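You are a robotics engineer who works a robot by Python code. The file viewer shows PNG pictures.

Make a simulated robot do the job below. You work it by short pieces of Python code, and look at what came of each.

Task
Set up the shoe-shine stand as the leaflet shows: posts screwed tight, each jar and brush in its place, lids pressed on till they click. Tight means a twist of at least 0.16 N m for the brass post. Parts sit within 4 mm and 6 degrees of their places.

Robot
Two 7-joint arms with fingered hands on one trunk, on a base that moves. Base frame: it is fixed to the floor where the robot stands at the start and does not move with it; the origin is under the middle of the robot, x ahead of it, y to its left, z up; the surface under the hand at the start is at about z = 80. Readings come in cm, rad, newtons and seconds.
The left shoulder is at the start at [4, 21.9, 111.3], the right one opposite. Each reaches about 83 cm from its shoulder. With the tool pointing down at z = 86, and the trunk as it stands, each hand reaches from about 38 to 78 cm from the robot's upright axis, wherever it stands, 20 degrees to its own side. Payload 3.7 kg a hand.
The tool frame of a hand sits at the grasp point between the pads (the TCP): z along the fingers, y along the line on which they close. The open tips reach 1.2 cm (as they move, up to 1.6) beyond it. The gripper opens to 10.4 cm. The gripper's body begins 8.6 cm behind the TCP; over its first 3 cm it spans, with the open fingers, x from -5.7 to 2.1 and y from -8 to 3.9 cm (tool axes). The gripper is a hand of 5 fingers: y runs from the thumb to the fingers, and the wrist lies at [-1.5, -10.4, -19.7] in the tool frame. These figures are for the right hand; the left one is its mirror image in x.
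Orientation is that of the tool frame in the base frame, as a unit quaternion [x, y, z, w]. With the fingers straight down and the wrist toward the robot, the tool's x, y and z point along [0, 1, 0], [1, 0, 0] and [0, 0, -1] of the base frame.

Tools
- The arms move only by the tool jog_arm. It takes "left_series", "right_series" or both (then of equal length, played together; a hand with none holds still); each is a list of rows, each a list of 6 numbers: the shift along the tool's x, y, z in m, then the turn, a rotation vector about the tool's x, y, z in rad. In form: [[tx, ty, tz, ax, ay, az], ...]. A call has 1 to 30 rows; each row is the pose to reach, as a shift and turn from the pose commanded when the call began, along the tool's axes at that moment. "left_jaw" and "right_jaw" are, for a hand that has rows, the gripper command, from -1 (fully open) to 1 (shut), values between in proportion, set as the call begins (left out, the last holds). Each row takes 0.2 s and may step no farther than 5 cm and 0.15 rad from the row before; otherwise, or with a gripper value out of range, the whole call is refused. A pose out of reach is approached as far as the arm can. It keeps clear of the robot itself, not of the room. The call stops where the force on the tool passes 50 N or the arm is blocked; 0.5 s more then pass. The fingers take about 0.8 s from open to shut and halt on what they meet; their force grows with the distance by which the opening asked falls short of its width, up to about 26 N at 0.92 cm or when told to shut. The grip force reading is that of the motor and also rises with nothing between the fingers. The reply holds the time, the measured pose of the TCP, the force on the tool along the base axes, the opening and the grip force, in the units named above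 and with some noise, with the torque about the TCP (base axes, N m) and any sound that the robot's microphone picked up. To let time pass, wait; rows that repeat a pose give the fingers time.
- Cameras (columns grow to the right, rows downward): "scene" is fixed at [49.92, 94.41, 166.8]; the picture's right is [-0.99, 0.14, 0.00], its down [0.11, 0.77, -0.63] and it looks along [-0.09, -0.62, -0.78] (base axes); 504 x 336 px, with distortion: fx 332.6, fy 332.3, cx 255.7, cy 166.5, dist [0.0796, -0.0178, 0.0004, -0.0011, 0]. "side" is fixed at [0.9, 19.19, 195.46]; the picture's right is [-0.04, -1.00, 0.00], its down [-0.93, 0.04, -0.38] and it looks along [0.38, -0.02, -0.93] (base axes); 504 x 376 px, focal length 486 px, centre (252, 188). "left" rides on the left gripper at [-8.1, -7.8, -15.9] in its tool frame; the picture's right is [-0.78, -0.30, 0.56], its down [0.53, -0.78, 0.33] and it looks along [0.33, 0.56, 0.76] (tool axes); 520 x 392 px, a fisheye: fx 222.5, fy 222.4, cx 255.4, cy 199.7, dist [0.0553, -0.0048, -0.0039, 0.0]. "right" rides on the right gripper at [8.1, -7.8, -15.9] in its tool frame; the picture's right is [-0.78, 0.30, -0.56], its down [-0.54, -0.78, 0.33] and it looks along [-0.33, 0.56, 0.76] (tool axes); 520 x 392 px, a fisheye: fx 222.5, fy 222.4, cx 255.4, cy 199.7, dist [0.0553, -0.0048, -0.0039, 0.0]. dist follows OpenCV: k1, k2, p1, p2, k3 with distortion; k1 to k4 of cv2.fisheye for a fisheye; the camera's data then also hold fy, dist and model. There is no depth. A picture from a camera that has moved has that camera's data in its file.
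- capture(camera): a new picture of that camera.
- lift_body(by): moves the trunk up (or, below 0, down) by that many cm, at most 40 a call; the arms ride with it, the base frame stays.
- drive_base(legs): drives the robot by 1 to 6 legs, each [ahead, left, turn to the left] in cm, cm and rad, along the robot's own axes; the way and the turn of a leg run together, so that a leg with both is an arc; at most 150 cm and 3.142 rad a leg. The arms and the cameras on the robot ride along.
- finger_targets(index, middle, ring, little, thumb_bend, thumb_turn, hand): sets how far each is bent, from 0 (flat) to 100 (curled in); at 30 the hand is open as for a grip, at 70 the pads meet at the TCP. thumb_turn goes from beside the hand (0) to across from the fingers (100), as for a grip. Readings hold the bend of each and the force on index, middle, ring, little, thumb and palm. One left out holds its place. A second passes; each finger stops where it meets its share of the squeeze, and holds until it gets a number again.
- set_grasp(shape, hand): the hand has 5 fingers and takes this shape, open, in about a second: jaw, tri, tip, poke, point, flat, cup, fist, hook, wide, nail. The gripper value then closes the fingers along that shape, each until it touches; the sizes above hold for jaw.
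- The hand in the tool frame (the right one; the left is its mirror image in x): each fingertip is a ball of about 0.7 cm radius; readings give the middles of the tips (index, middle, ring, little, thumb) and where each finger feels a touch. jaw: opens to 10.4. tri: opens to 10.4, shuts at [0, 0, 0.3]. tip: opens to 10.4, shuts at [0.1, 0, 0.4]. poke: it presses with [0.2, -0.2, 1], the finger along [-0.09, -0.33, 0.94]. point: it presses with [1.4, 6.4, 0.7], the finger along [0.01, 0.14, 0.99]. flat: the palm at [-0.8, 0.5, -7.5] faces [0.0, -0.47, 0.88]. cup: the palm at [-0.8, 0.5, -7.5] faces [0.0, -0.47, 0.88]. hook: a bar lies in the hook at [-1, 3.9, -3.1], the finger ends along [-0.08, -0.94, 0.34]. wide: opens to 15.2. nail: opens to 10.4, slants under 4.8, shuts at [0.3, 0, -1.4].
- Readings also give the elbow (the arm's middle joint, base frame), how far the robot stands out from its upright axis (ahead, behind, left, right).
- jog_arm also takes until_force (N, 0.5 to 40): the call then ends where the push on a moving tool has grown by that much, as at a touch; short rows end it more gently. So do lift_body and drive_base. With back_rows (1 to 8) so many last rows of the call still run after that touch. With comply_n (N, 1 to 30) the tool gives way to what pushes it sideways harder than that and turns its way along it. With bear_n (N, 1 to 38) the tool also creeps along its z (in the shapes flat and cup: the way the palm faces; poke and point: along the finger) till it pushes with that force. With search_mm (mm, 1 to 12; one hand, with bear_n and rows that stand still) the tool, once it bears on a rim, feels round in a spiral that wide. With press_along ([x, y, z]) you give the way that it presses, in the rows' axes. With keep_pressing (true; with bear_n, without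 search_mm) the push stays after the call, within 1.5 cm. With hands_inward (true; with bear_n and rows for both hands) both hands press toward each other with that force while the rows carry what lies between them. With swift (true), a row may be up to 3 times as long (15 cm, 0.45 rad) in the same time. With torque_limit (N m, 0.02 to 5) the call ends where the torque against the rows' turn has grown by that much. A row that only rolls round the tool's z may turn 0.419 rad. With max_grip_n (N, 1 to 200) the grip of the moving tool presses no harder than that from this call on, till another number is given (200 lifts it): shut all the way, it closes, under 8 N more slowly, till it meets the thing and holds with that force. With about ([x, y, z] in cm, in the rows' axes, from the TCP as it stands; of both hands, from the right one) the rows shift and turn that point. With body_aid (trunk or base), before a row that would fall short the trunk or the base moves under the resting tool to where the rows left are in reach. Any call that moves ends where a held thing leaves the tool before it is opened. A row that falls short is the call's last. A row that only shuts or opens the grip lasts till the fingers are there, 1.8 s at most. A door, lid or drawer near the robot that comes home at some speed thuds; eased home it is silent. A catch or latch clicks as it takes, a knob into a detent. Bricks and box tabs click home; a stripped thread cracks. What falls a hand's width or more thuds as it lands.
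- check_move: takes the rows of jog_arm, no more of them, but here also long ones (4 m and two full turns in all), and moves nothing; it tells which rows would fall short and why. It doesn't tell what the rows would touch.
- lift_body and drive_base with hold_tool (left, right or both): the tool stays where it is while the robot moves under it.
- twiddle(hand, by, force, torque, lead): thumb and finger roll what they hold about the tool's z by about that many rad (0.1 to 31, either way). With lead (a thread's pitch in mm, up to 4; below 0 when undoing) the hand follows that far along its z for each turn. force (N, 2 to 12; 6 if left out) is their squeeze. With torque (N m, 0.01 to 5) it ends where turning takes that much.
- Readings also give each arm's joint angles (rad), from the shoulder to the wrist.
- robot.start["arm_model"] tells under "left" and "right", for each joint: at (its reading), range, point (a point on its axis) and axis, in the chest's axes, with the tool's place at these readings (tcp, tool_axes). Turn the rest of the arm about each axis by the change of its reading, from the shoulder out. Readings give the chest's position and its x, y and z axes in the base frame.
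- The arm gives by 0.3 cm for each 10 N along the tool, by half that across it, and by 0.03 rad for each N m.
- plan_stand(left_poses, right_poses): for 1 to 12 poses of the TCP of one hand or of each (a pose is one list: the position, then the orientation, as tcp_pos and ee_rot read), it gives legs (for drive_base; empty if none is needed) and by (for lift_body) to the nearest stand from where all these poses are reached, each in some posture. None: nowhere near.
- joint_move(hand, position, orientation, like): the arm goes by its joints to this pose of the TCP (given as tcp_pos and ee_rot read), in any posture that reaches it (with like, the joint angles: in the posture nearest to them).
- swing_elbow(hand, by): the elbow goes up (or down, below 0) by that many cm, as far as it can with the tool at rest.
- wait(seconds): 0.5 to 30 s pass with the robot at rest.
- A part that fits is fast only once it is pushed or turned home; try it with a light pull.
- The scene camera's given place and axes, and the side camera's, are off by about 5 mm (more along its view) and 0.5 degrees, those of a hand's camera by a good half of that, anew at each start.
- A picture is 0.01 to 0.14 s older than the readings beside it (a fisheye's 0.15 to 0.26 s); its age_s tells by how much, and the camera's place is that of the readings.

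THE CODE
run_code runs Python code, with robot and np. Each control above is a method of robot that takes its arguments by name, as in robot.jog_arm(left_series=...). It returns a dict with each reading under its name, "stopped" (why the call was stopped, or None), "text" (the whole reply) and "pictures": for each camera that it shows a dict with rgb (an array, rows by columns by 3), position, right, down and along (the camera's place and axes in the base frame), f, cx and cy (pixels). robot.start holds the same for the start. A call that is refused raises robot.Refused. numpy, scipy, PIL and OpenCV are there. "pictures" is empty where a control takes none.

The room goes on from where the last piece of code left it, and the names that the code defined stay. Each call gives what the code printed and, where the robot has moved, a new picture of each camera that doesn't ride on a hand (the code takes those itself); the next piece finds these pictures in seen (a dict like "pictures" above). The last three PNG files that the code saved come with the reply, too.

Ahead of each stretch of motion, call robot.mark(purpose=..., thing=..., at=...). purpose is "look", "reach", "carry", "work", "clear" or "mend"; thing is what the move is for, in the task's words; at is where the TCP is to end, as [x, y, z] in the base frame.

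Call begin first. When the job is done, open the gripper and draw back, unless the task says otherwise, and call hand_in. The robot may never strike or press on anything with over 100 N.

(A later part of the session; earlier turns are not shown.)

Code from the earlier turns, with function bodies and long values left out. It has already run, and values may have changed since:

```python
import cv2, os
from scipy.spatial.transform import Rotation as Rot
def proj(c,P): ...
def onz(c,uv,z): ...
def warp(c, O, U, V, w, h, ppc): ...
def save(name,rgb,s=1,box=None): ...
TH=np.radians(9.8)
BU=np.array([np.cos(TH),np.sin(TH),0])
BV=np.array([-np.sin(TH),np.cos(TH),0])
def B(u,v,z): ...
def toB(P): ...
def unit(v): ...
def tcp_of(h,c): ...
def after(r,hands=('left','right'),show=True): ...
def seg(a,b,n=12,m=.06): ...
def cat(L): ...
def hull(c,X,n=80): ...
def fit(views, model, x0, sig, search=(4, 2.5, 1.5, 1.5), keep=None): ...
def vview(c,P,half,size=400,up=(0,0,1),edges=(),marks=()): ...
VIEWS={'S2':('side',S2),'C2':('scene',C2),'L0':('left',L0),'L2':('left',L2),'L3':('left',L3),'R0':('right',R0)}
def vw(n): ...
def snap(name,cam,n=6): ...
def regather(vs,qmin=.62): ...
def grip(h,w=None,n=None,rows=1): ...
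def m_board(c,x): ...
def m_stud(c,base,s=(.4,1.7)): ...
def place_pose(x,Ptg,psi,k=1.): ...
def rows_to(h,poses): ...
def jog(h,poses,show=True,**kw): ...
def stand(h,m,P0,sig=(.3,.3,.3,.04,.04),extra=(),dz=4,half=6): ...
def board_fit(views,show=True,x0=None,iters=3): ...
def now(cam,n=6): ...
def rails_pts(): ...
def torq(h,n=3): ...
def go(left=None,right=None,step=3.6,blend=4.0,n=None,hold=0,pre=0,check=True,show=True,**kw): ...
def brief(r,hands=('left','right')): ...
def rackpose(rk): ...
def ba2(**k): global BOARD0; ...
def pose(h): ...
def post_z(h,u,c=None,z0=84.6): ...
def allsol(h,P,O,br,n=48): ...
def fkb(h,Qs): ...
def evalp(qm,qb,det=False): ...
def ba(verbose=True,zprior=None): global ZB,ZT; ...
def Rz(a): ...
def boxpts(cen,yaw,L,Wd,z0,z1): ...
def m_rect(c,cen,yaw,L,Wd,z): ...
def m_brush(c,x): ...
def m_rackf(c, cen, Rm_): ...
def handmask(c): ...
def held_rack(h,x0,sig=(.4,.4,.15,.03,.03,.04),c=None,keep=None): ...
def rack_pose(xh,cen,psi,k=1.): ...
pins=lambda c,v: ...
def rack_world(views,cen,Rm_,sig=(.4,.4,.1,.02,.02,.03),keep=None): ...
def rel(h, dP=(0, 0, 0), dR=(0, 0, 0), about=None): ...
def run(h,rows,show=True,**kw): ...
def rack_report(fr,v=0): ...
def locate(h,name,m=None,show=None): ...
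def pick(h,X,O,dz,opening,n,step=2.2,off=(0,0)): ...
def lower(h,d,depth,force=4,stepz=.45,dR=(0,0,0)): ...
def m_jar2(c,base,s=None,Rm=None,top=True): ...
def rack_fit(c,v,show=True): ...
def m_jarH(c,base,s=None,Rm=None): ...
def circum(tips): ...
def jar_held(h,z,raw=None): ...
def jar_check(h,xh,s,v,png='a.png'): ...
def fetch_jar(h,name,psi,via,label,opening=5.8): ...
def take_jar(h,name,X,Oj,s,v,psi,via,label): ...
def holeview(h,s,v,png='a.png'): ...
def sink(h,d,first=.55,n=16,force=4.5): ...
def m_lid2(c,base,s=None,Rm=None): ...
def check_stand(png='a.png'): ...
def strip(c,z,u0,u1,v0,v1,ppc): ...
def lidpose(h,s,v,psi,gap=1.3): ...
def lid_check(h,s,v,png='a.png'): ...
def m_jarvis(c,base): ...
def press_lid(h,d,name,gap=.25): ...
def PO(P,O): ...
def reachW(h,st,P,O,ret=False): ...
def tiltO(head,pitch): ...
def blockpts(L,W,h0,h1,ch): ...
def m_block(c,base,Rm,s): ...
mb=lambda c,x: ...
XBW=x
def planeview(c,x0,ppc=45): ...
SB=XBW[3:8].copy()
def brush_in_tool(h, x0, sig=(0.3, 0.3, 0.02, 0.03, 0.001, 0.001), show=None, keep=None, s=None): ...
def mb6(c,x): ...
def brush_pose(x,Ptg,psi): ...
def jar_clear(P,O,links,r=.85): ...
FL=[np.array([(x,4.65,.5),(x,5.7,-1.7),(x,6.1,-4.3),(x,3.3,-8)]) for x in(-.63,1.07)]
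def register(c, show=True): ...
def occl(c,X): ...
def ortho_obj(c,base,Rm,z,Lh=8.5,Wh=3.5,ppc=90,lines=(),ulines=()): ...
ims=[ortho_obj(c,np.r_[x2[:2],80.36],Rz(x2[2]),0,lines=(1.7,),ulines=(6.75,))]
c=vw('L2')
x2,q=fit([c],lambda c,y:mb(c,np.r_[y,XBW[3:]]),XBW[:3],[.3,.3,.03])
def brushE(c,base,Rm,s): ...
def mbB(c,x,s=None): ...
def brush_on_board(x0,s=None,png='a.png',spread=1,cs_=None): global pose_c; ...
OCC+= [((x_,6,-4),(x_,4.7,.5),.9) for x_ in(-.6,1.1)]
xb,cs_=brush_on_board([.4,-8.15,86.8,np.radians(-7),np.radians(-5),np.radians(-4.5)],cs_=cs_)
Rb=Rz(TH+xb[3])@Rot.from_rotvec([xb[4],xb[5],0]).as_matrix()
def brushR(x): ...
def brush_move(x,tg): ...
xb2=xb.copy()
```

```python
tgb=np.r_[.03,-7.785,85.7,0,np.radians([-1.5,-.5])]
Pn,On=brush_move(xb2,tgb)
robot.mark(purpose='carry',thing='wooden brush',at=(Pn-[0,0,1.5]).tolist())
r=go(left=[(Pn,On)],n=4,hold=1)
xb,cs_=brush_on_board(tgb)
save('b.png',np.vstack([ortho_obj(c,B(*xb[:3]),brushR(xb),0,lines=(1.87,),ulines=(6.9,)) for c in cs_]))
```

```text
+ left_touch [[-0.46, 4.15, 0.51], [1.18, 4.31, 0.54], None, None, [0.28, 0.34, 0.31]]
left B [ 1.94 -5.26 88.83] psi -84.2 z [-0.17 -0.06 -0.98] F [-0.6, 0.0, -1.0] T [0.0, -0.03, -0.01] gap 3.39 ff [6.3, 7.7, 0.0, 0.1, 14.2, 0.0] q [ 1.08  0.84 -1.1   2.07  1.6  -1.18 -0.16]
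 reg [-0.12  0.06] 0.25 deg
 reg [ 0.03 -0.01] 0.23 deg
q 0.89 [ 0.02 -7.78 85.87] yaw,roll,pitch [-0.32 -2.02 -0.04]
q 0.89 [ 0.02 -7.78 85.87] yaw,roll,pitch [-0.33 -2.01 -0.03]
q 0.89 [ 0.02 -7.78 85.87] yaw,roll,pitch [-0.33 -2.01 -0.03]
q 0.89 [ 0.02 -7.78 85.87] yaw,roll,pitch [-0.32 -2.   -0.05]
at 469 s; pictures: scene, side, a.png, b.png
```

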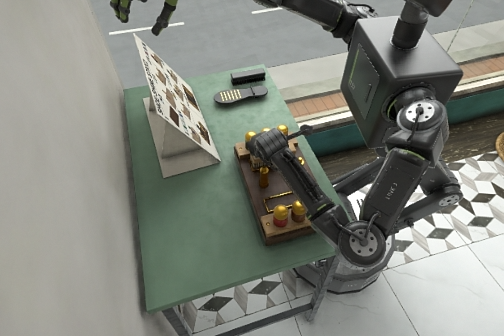

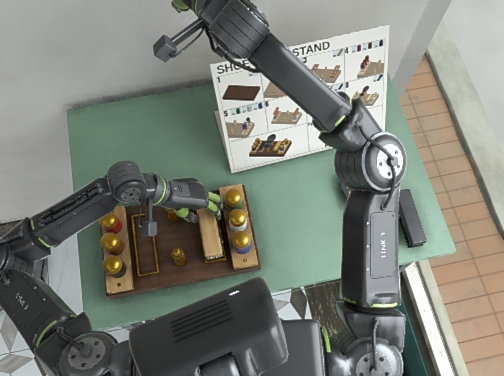

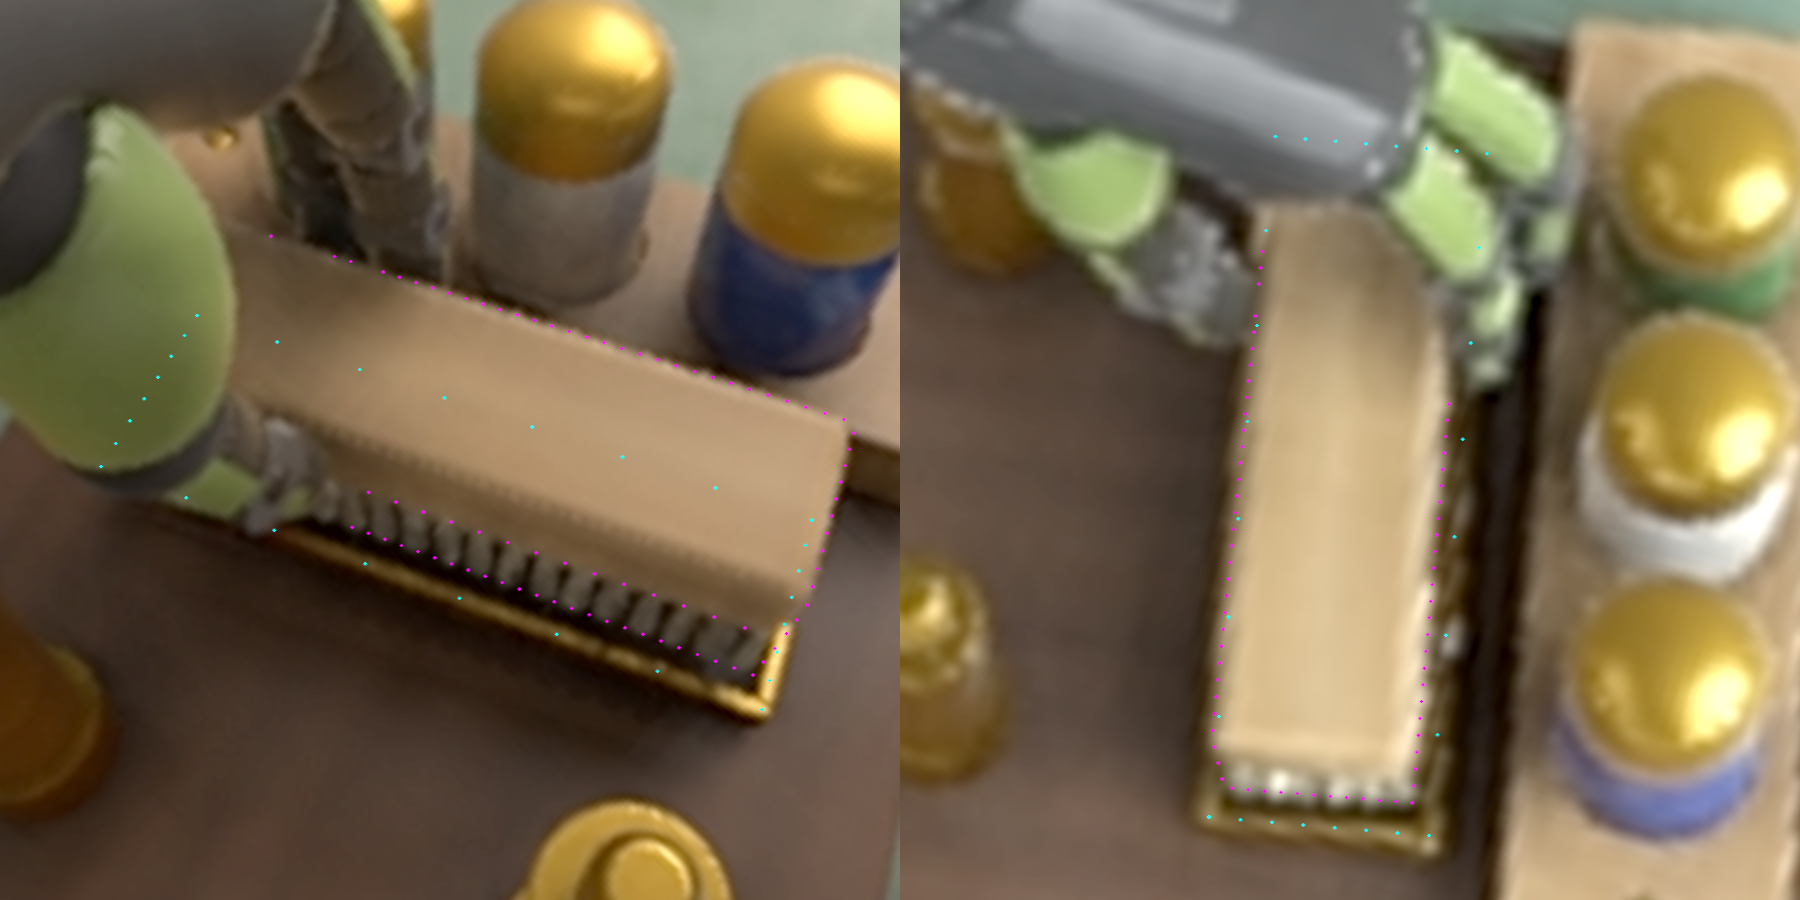

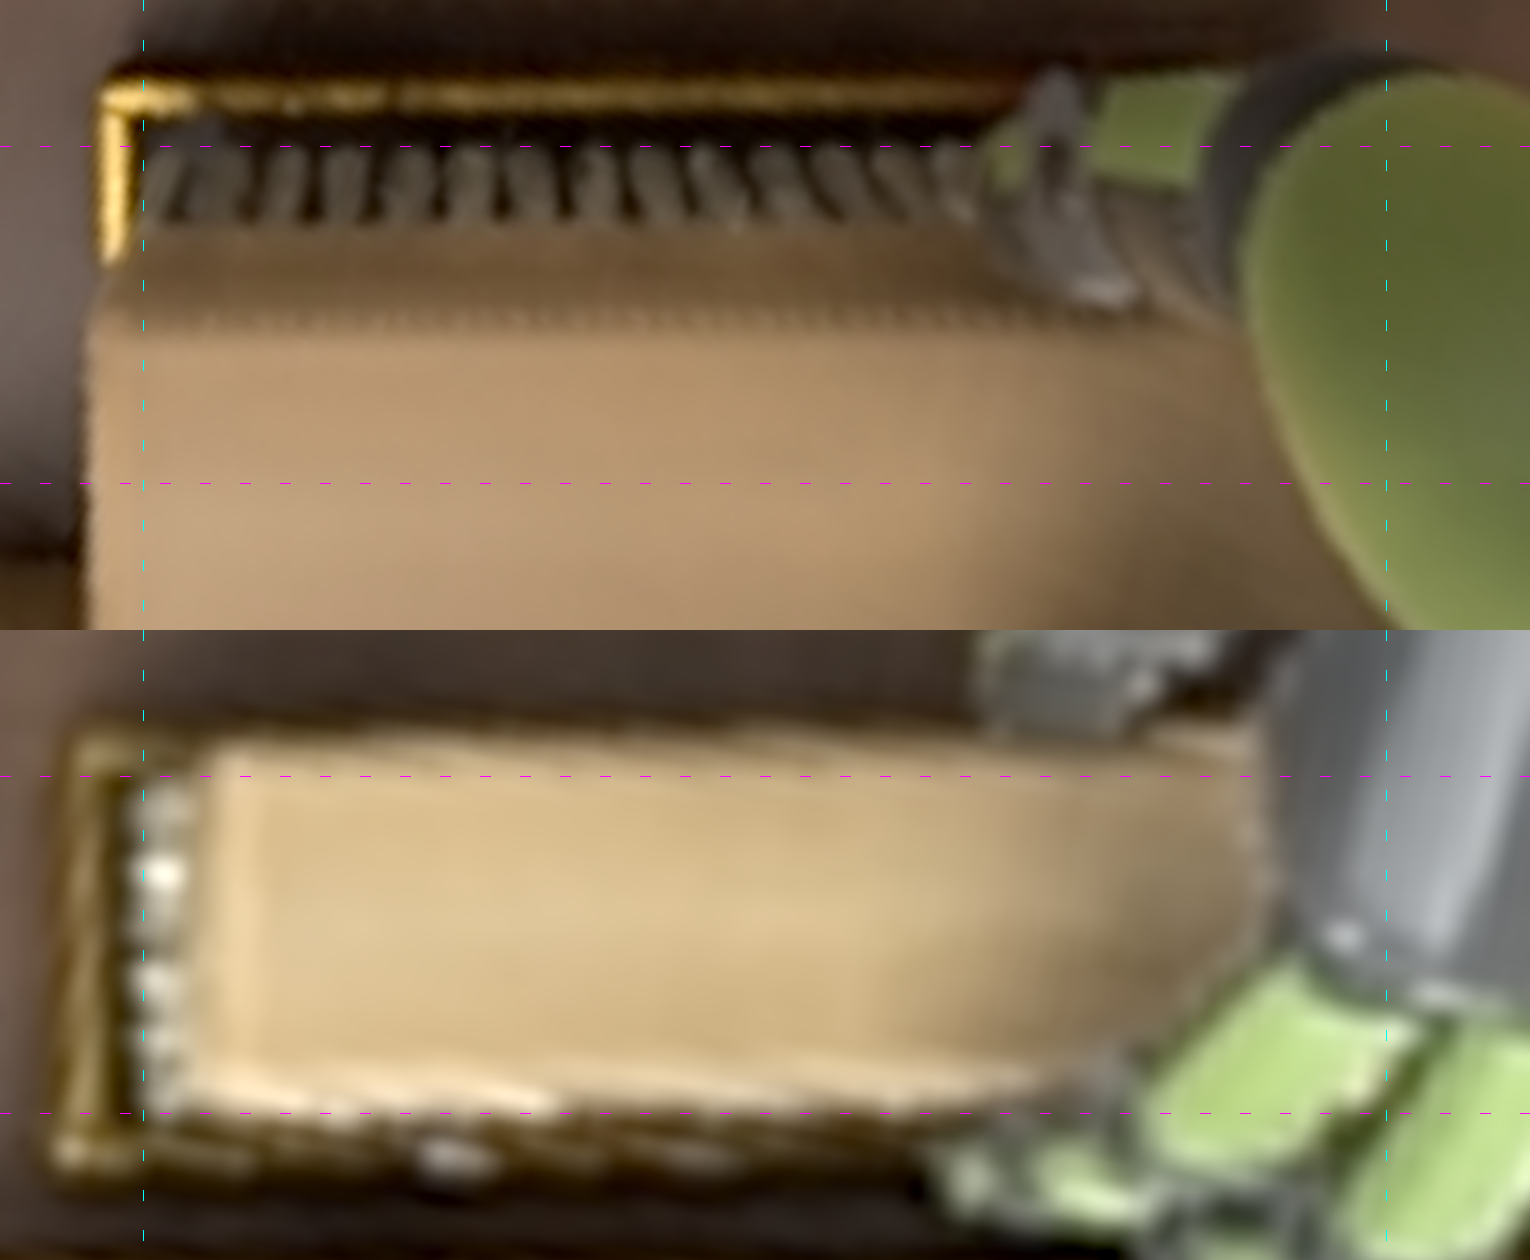

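```python
def sinkv(h,d,first=.55,n=12,force=4.,dR=(0,0,0),**kw):
    P,O=pose(h);row=rel(h,np.r_[d[:2],-first],dR);z0=P[2]
    r=run(h,[rel(h,np.r_[d[:2],-first*.5],dR)]+[row]*(n-1),bear_n=force,press_along=(O.T@[0,0,-1.]).tolist(),**kw);print(' went down %.2f'%(z0-pose(h)[0][2]));return r
r=sinkv('left',[0,0],first=.6,n=11,force=4)
xb,cs_=brush_on_board(np.r_[0,-7.785,84.25,0,np.radians([-1.5,0])])
```

```text
+ left_mean force [0.12, 0.13, 0.91]
 + left_touch [[-0.6, 4.21, 0.47], [1.19, 4.34, 0.47], None, None, [0.19, 0.3, 0.28]]
left B [ 1.88 -5.34 87.45] psi -84.2 z [-0.17 -0.07 -0.98] F [0.0, 0.1, 3.0] T [0.01, -0.05, -0.02] gap 3.37 ff [7.1, 7.9, 0.0, 0.0, 15.0, 0.1] q [ 1.04  0.84 -1.11  2.06  1.58 -1.15 -0.19]
 went down 1.53
 reg [-0.03  0.08] 0.20 deg
 reg [ 0.03 -0.01] 0.20 deg
q 0.83 [-0.09 -7.56 84.4 ] yaw,roll,pitch [-0.95  3.77  1.51]
q 0.81 [-0.09 -7.56 84.4 ] yaw,roll,pitch [-0.94  3.79  1.4 ]
q 0.81 [-0.09 -7.56 84.4 ] yaw,roll,pitch [-0.95  3.77  1.42]
q 0.81 [-0.09 -7.56 84.4 ] yaw,roll,pitch [-0.94  3.78  1.39]
at 471 s; pictures: scene, side, a.png
```

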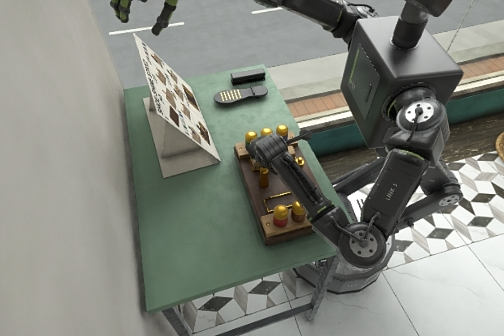

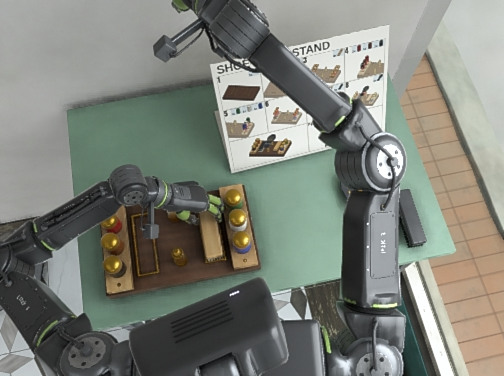

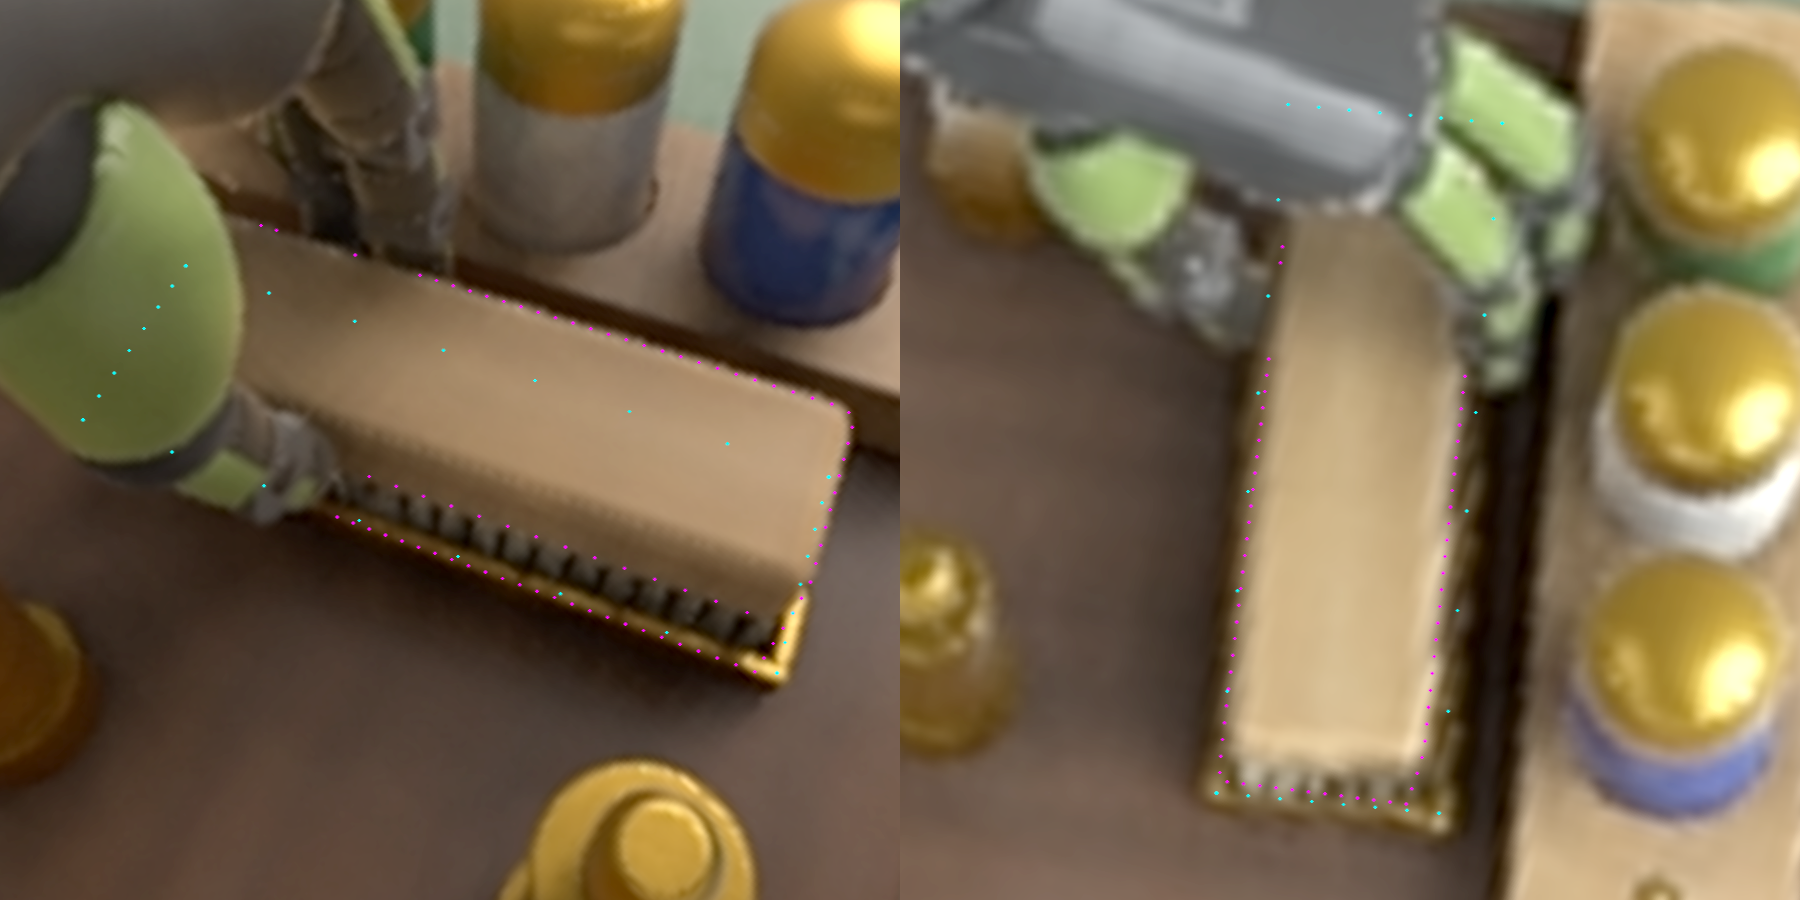

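```python
robot.mark(purpose='clear',thing='wooden brush',at=B(1.9,-5.0,98).tolist())
r=robot.finger_targets(index=37,middle=37,thumb_bend=66,hand='left');after(r,('left',));print(r['left_fingertips'],r['left_bend'],r.get('left_touch'))
snap('L26','left');snap('S26','side')
save('a.png',np.hstack([np.clip((vview(vw(n),B(0,-7.8,86),9,800)/255)**.75*290,0,255) for n in('L26','S26')]))
```

```text
+ left_mean force [-0.03, -0.23, 0.79]
left B [ 1.91 -5.28 87.21] psi -84.2 z [-0.17 -0.06 -0.98] F [0.4, 0.3, -0.1] T [0.02, 0.01, 0.0] gap 5.28 ff [0.1, 0.0, 0.1, 0.1, 0.1, 0.0] q [ 1.04  0.84 -1.11  2.06  1.58 -1.15 -0.19]
[[-0.65, 5.0, 0.37], [1.07, 5.04, 0.4], [2.52, -0.84, -6.2], [3.6, -1.03, -6.66], [0.14, -1.82, 0.39]] [37.0, 37.0, 100.0, 100.0, 66.0, 100.0] None
at 473 s; pictures: scene, side, a.png
```

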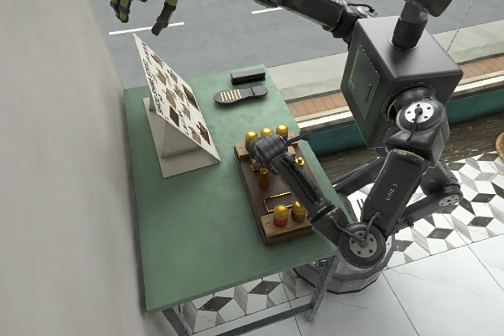

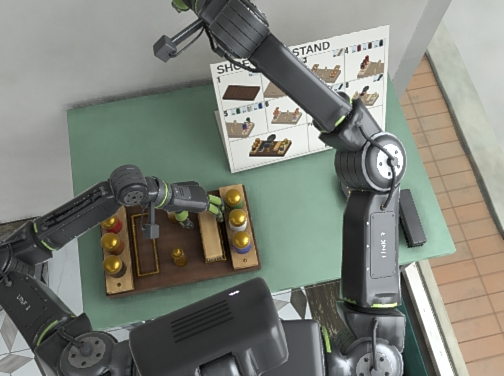

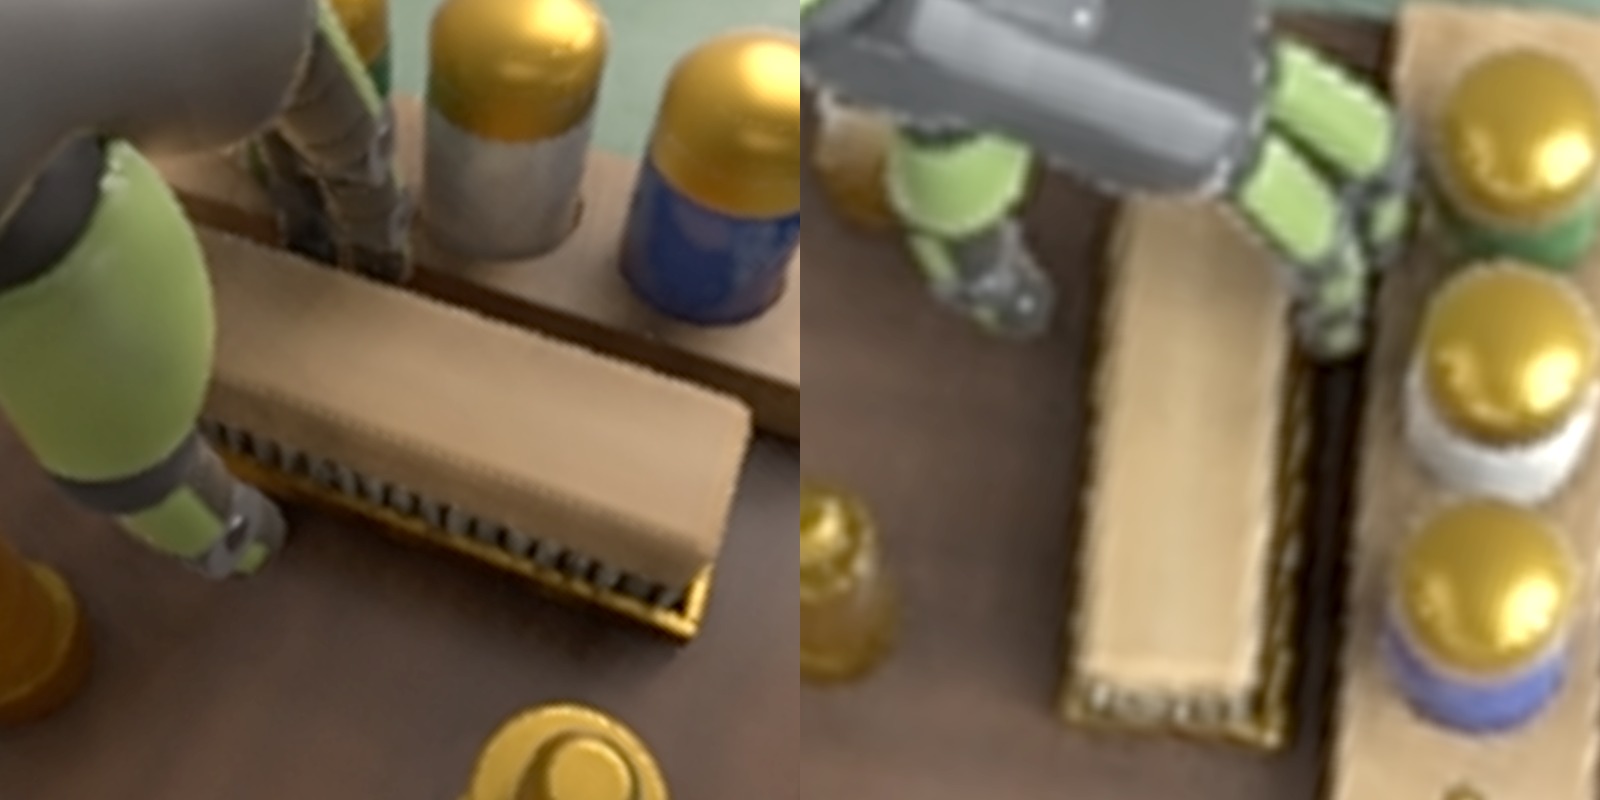

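```python
Pr,Or=tcp_of('right',VIEWS['R21'][1]);c=vw('L21');ppc=60
im=np.clip((warp(c,Pr+Or@[0,-8,-11],Or[:,1],Or[:,2],16,13,ppc)/255)**.7*300,0,255).astype(np.uint8).copy()
for y in range(-8,9):
    for z in range(-11,3): cv2.circle(im,(int((y+8)*ppc),int((z+11)*ppc)),2 if (y and z) else 4,(255,255,0),-1)
save('a.png',im)
Bk=B(-6.5,-56,82.5);Ft=B(-1,-46,82)
for nm,X,hf,f in(('black',Bk,9.5,'b.png'),('foot',Ft,13,'c.png')):
    ims=[]
    for n in list(VIEWS.keys()):
        c=vw(n);uv=proj(c,X[None])[0];H,W_=c['rgb'].shape[:2]
        dist=np.linalg.norm(X-c['position']);ang=np.degrees(np.arccos(unit(X-c['position'])@c['along']))
        if 5<uv[0]<W_-5 and 5<uv[1]<H-5 and ang<64 and n not in('S8','C8','S9','C9','S23','C23','S24','C24','S25','C25','S26','S22','C22','L23'):
            im=np.clip((vview(c,X,hf,400)/255)**.65*300,0,255).astype(np.uint8);cv2.putText(im,'%s %.0f'%(n,dist),(5,20),0,.7,(255,255,0),2);ims.append(im)
    while len(ims)%5: ims.append(ims[0]*0)
    save(f,np.vstack([np.hstack(ims[i:i+5]) for i in range(0,len(ims),5)]))
```

```text
at 473 s; pictures: a.png, b.png, c.png
```

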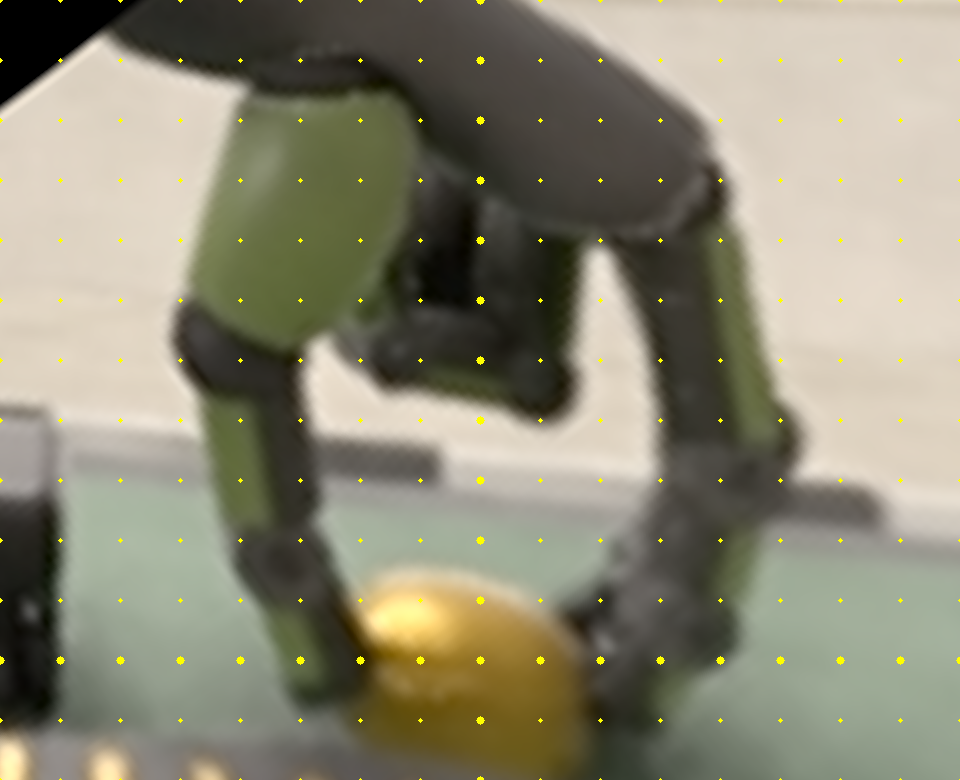

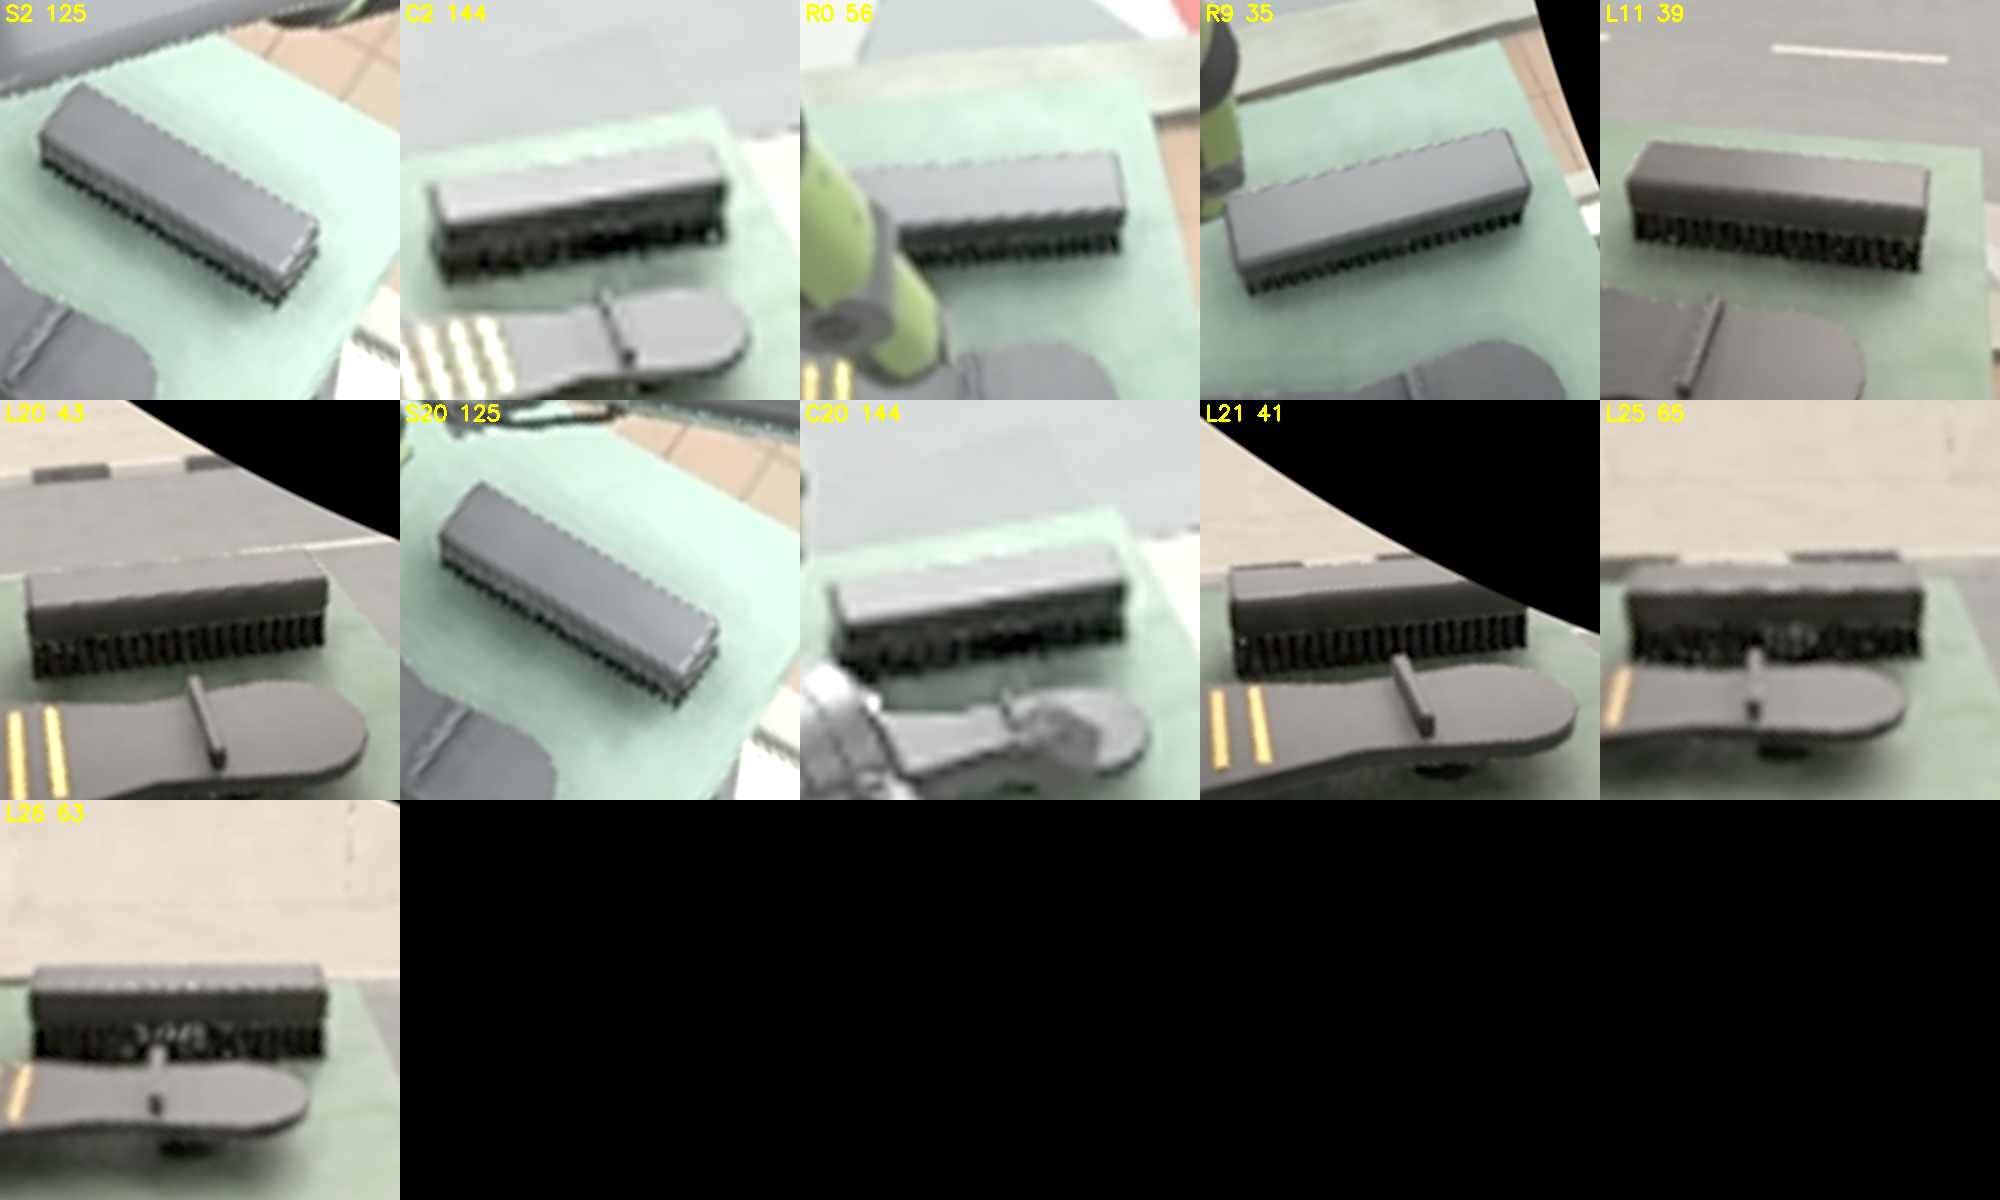

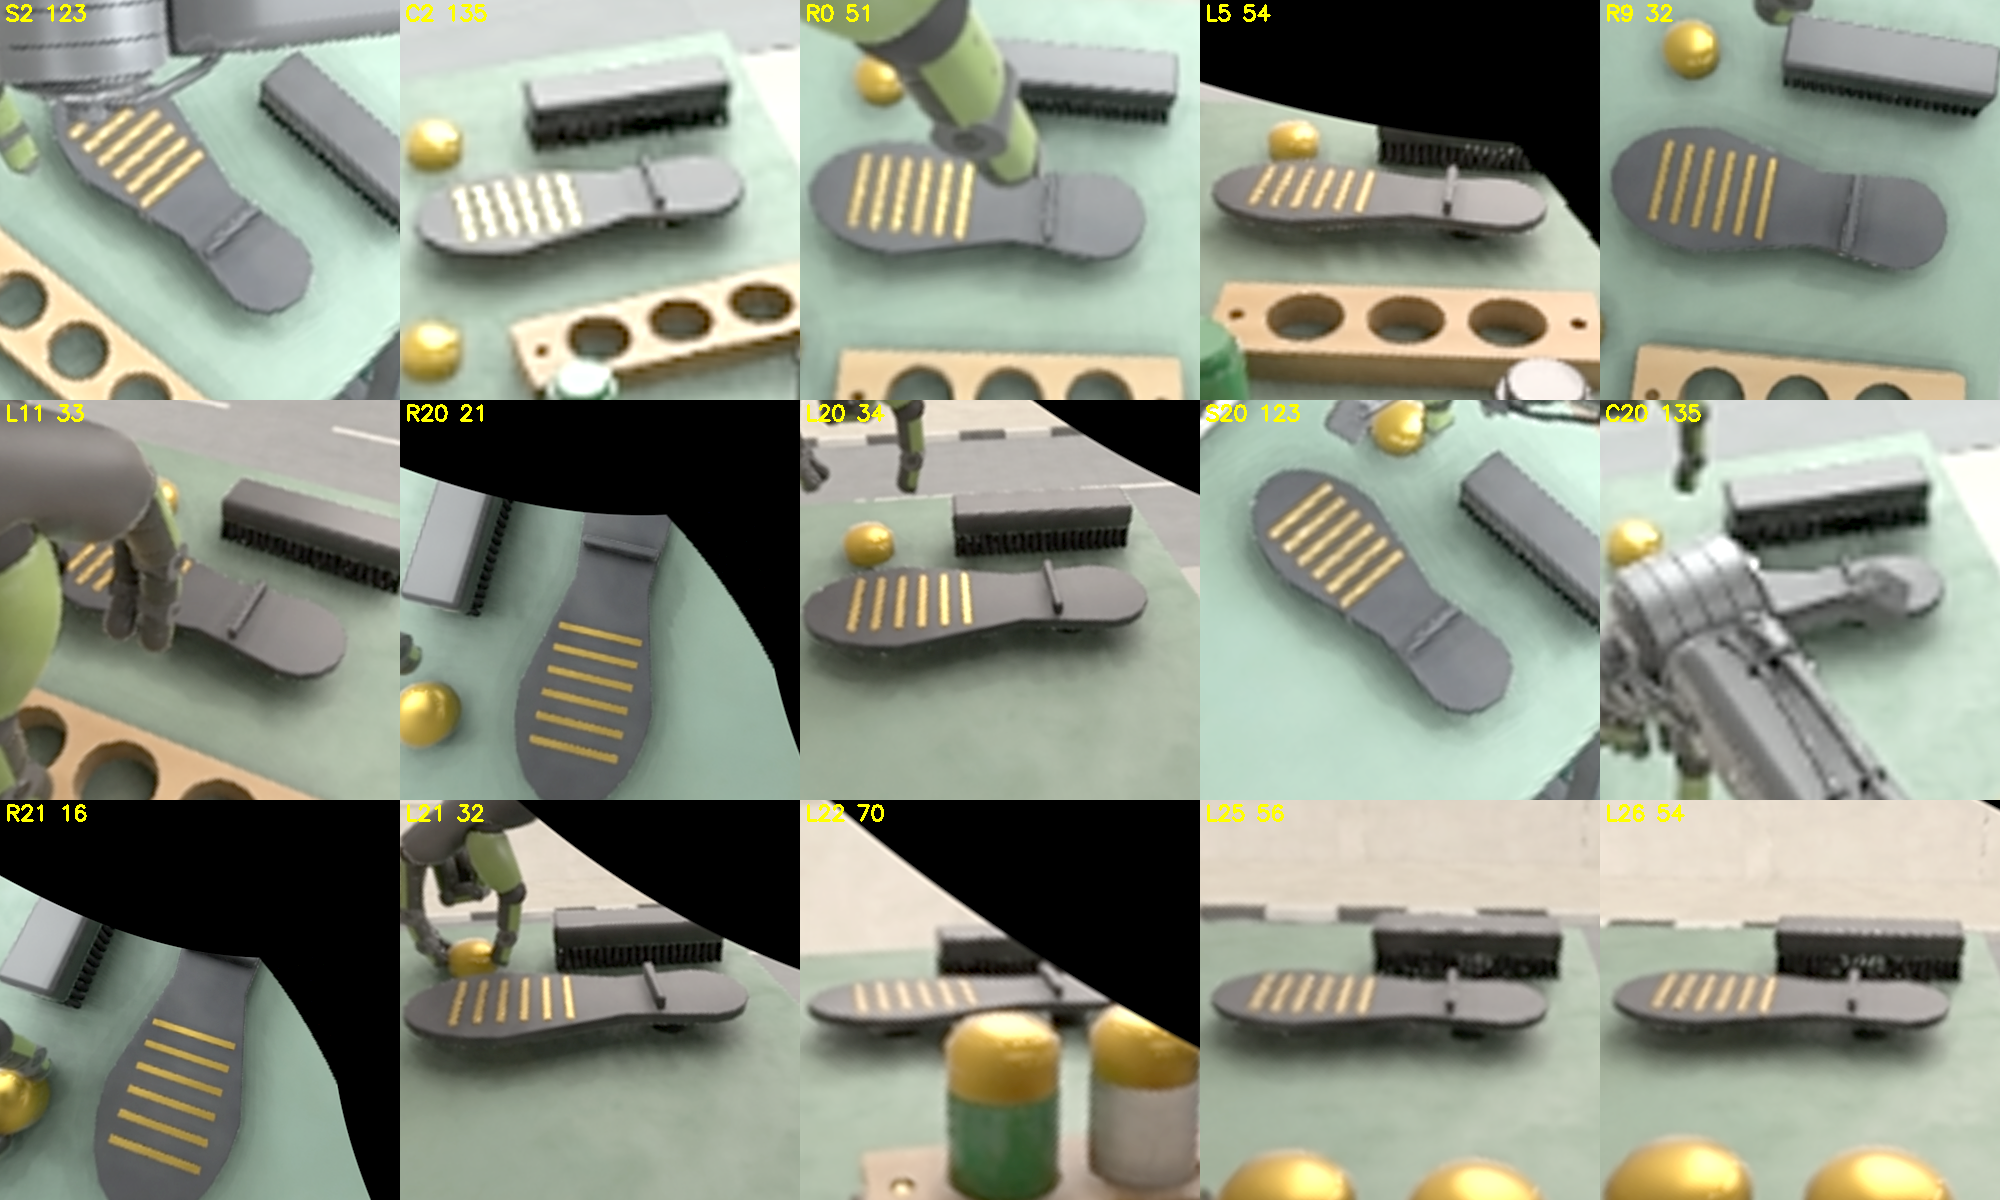

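```python
def mk(c,x): return brushE(c,np.r_[x[:2],80.3],Rz(x[2]),x[3:8])
vs=[vw(n) for n in('R9','L11','S20','S2','R20','R21','L20')]
S=vw('S20')
p1=onz(S,np.array([884,420])/2.2,84);p2=onz(S,np.array([917,535])/2.2,84);print(toB(p1),toB(p2))
x0=np.r_[(p1+p2)[:2]/2,np.arctan2(*(p1-p2)[1::-1]),SB]
keepf=lambda c,X:np.hypot(*(proj(c,X)-[260,196]).T)<240 if c.get('model')=='fisheye' else np.ones(len(X),bool)
x,q=fit(vs,mk,x0,[.5,.5,.05,.2,.1,.2,.2,.1],(5,4,2.5,1.5,1.5),keep=keepf);print(x,np.degrees(x[2]-TH),q,toB(np.r_[x[:2],0]));XBK=x
ims=[np.clip((vview(c,np.r_[x[:2],82.5],9,480,edges=[mk(c,x)])/255)**.7*290,0,255) for c in vs];ims.append(ims[0]*0)
save('a.png',np.vstack([np.hstack(ims[:4]),np.hstack(ims[4:])]))
def orthoB(c,z,u0,u1,v0,v1,ppc=50,g=.7):
    # rows: v from v1 (top) down to v0; columns: u from u0 to u1
    return np.clip((warp(c,B(u0,v1,z),BU,-BV,u1-u0,v1-v0,ppc)/255)**g*300,0,255)
for z,f in((82.8,'b.png'),):
    save(f,np.vstack([np.hstack([orthoB(vw(n),z,-13,12,-52,-40,38) for n in pr_]) for pr_ in(('R9','R20'),('R21','L20'),('L21','S20'),('L26','R0'))]))
```

```text
[  1.12 -55.7   84.  ] [-12.3  -55.05  84.  ]
[ 37.3  -21.09   0.15  13.92   3.7    1.9    3.95   0.41] -0.556995031149447 0.722794959908362 [ -5.37 -55.85   0.  ]
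at 473 s; pictures: a.png, b.png
```

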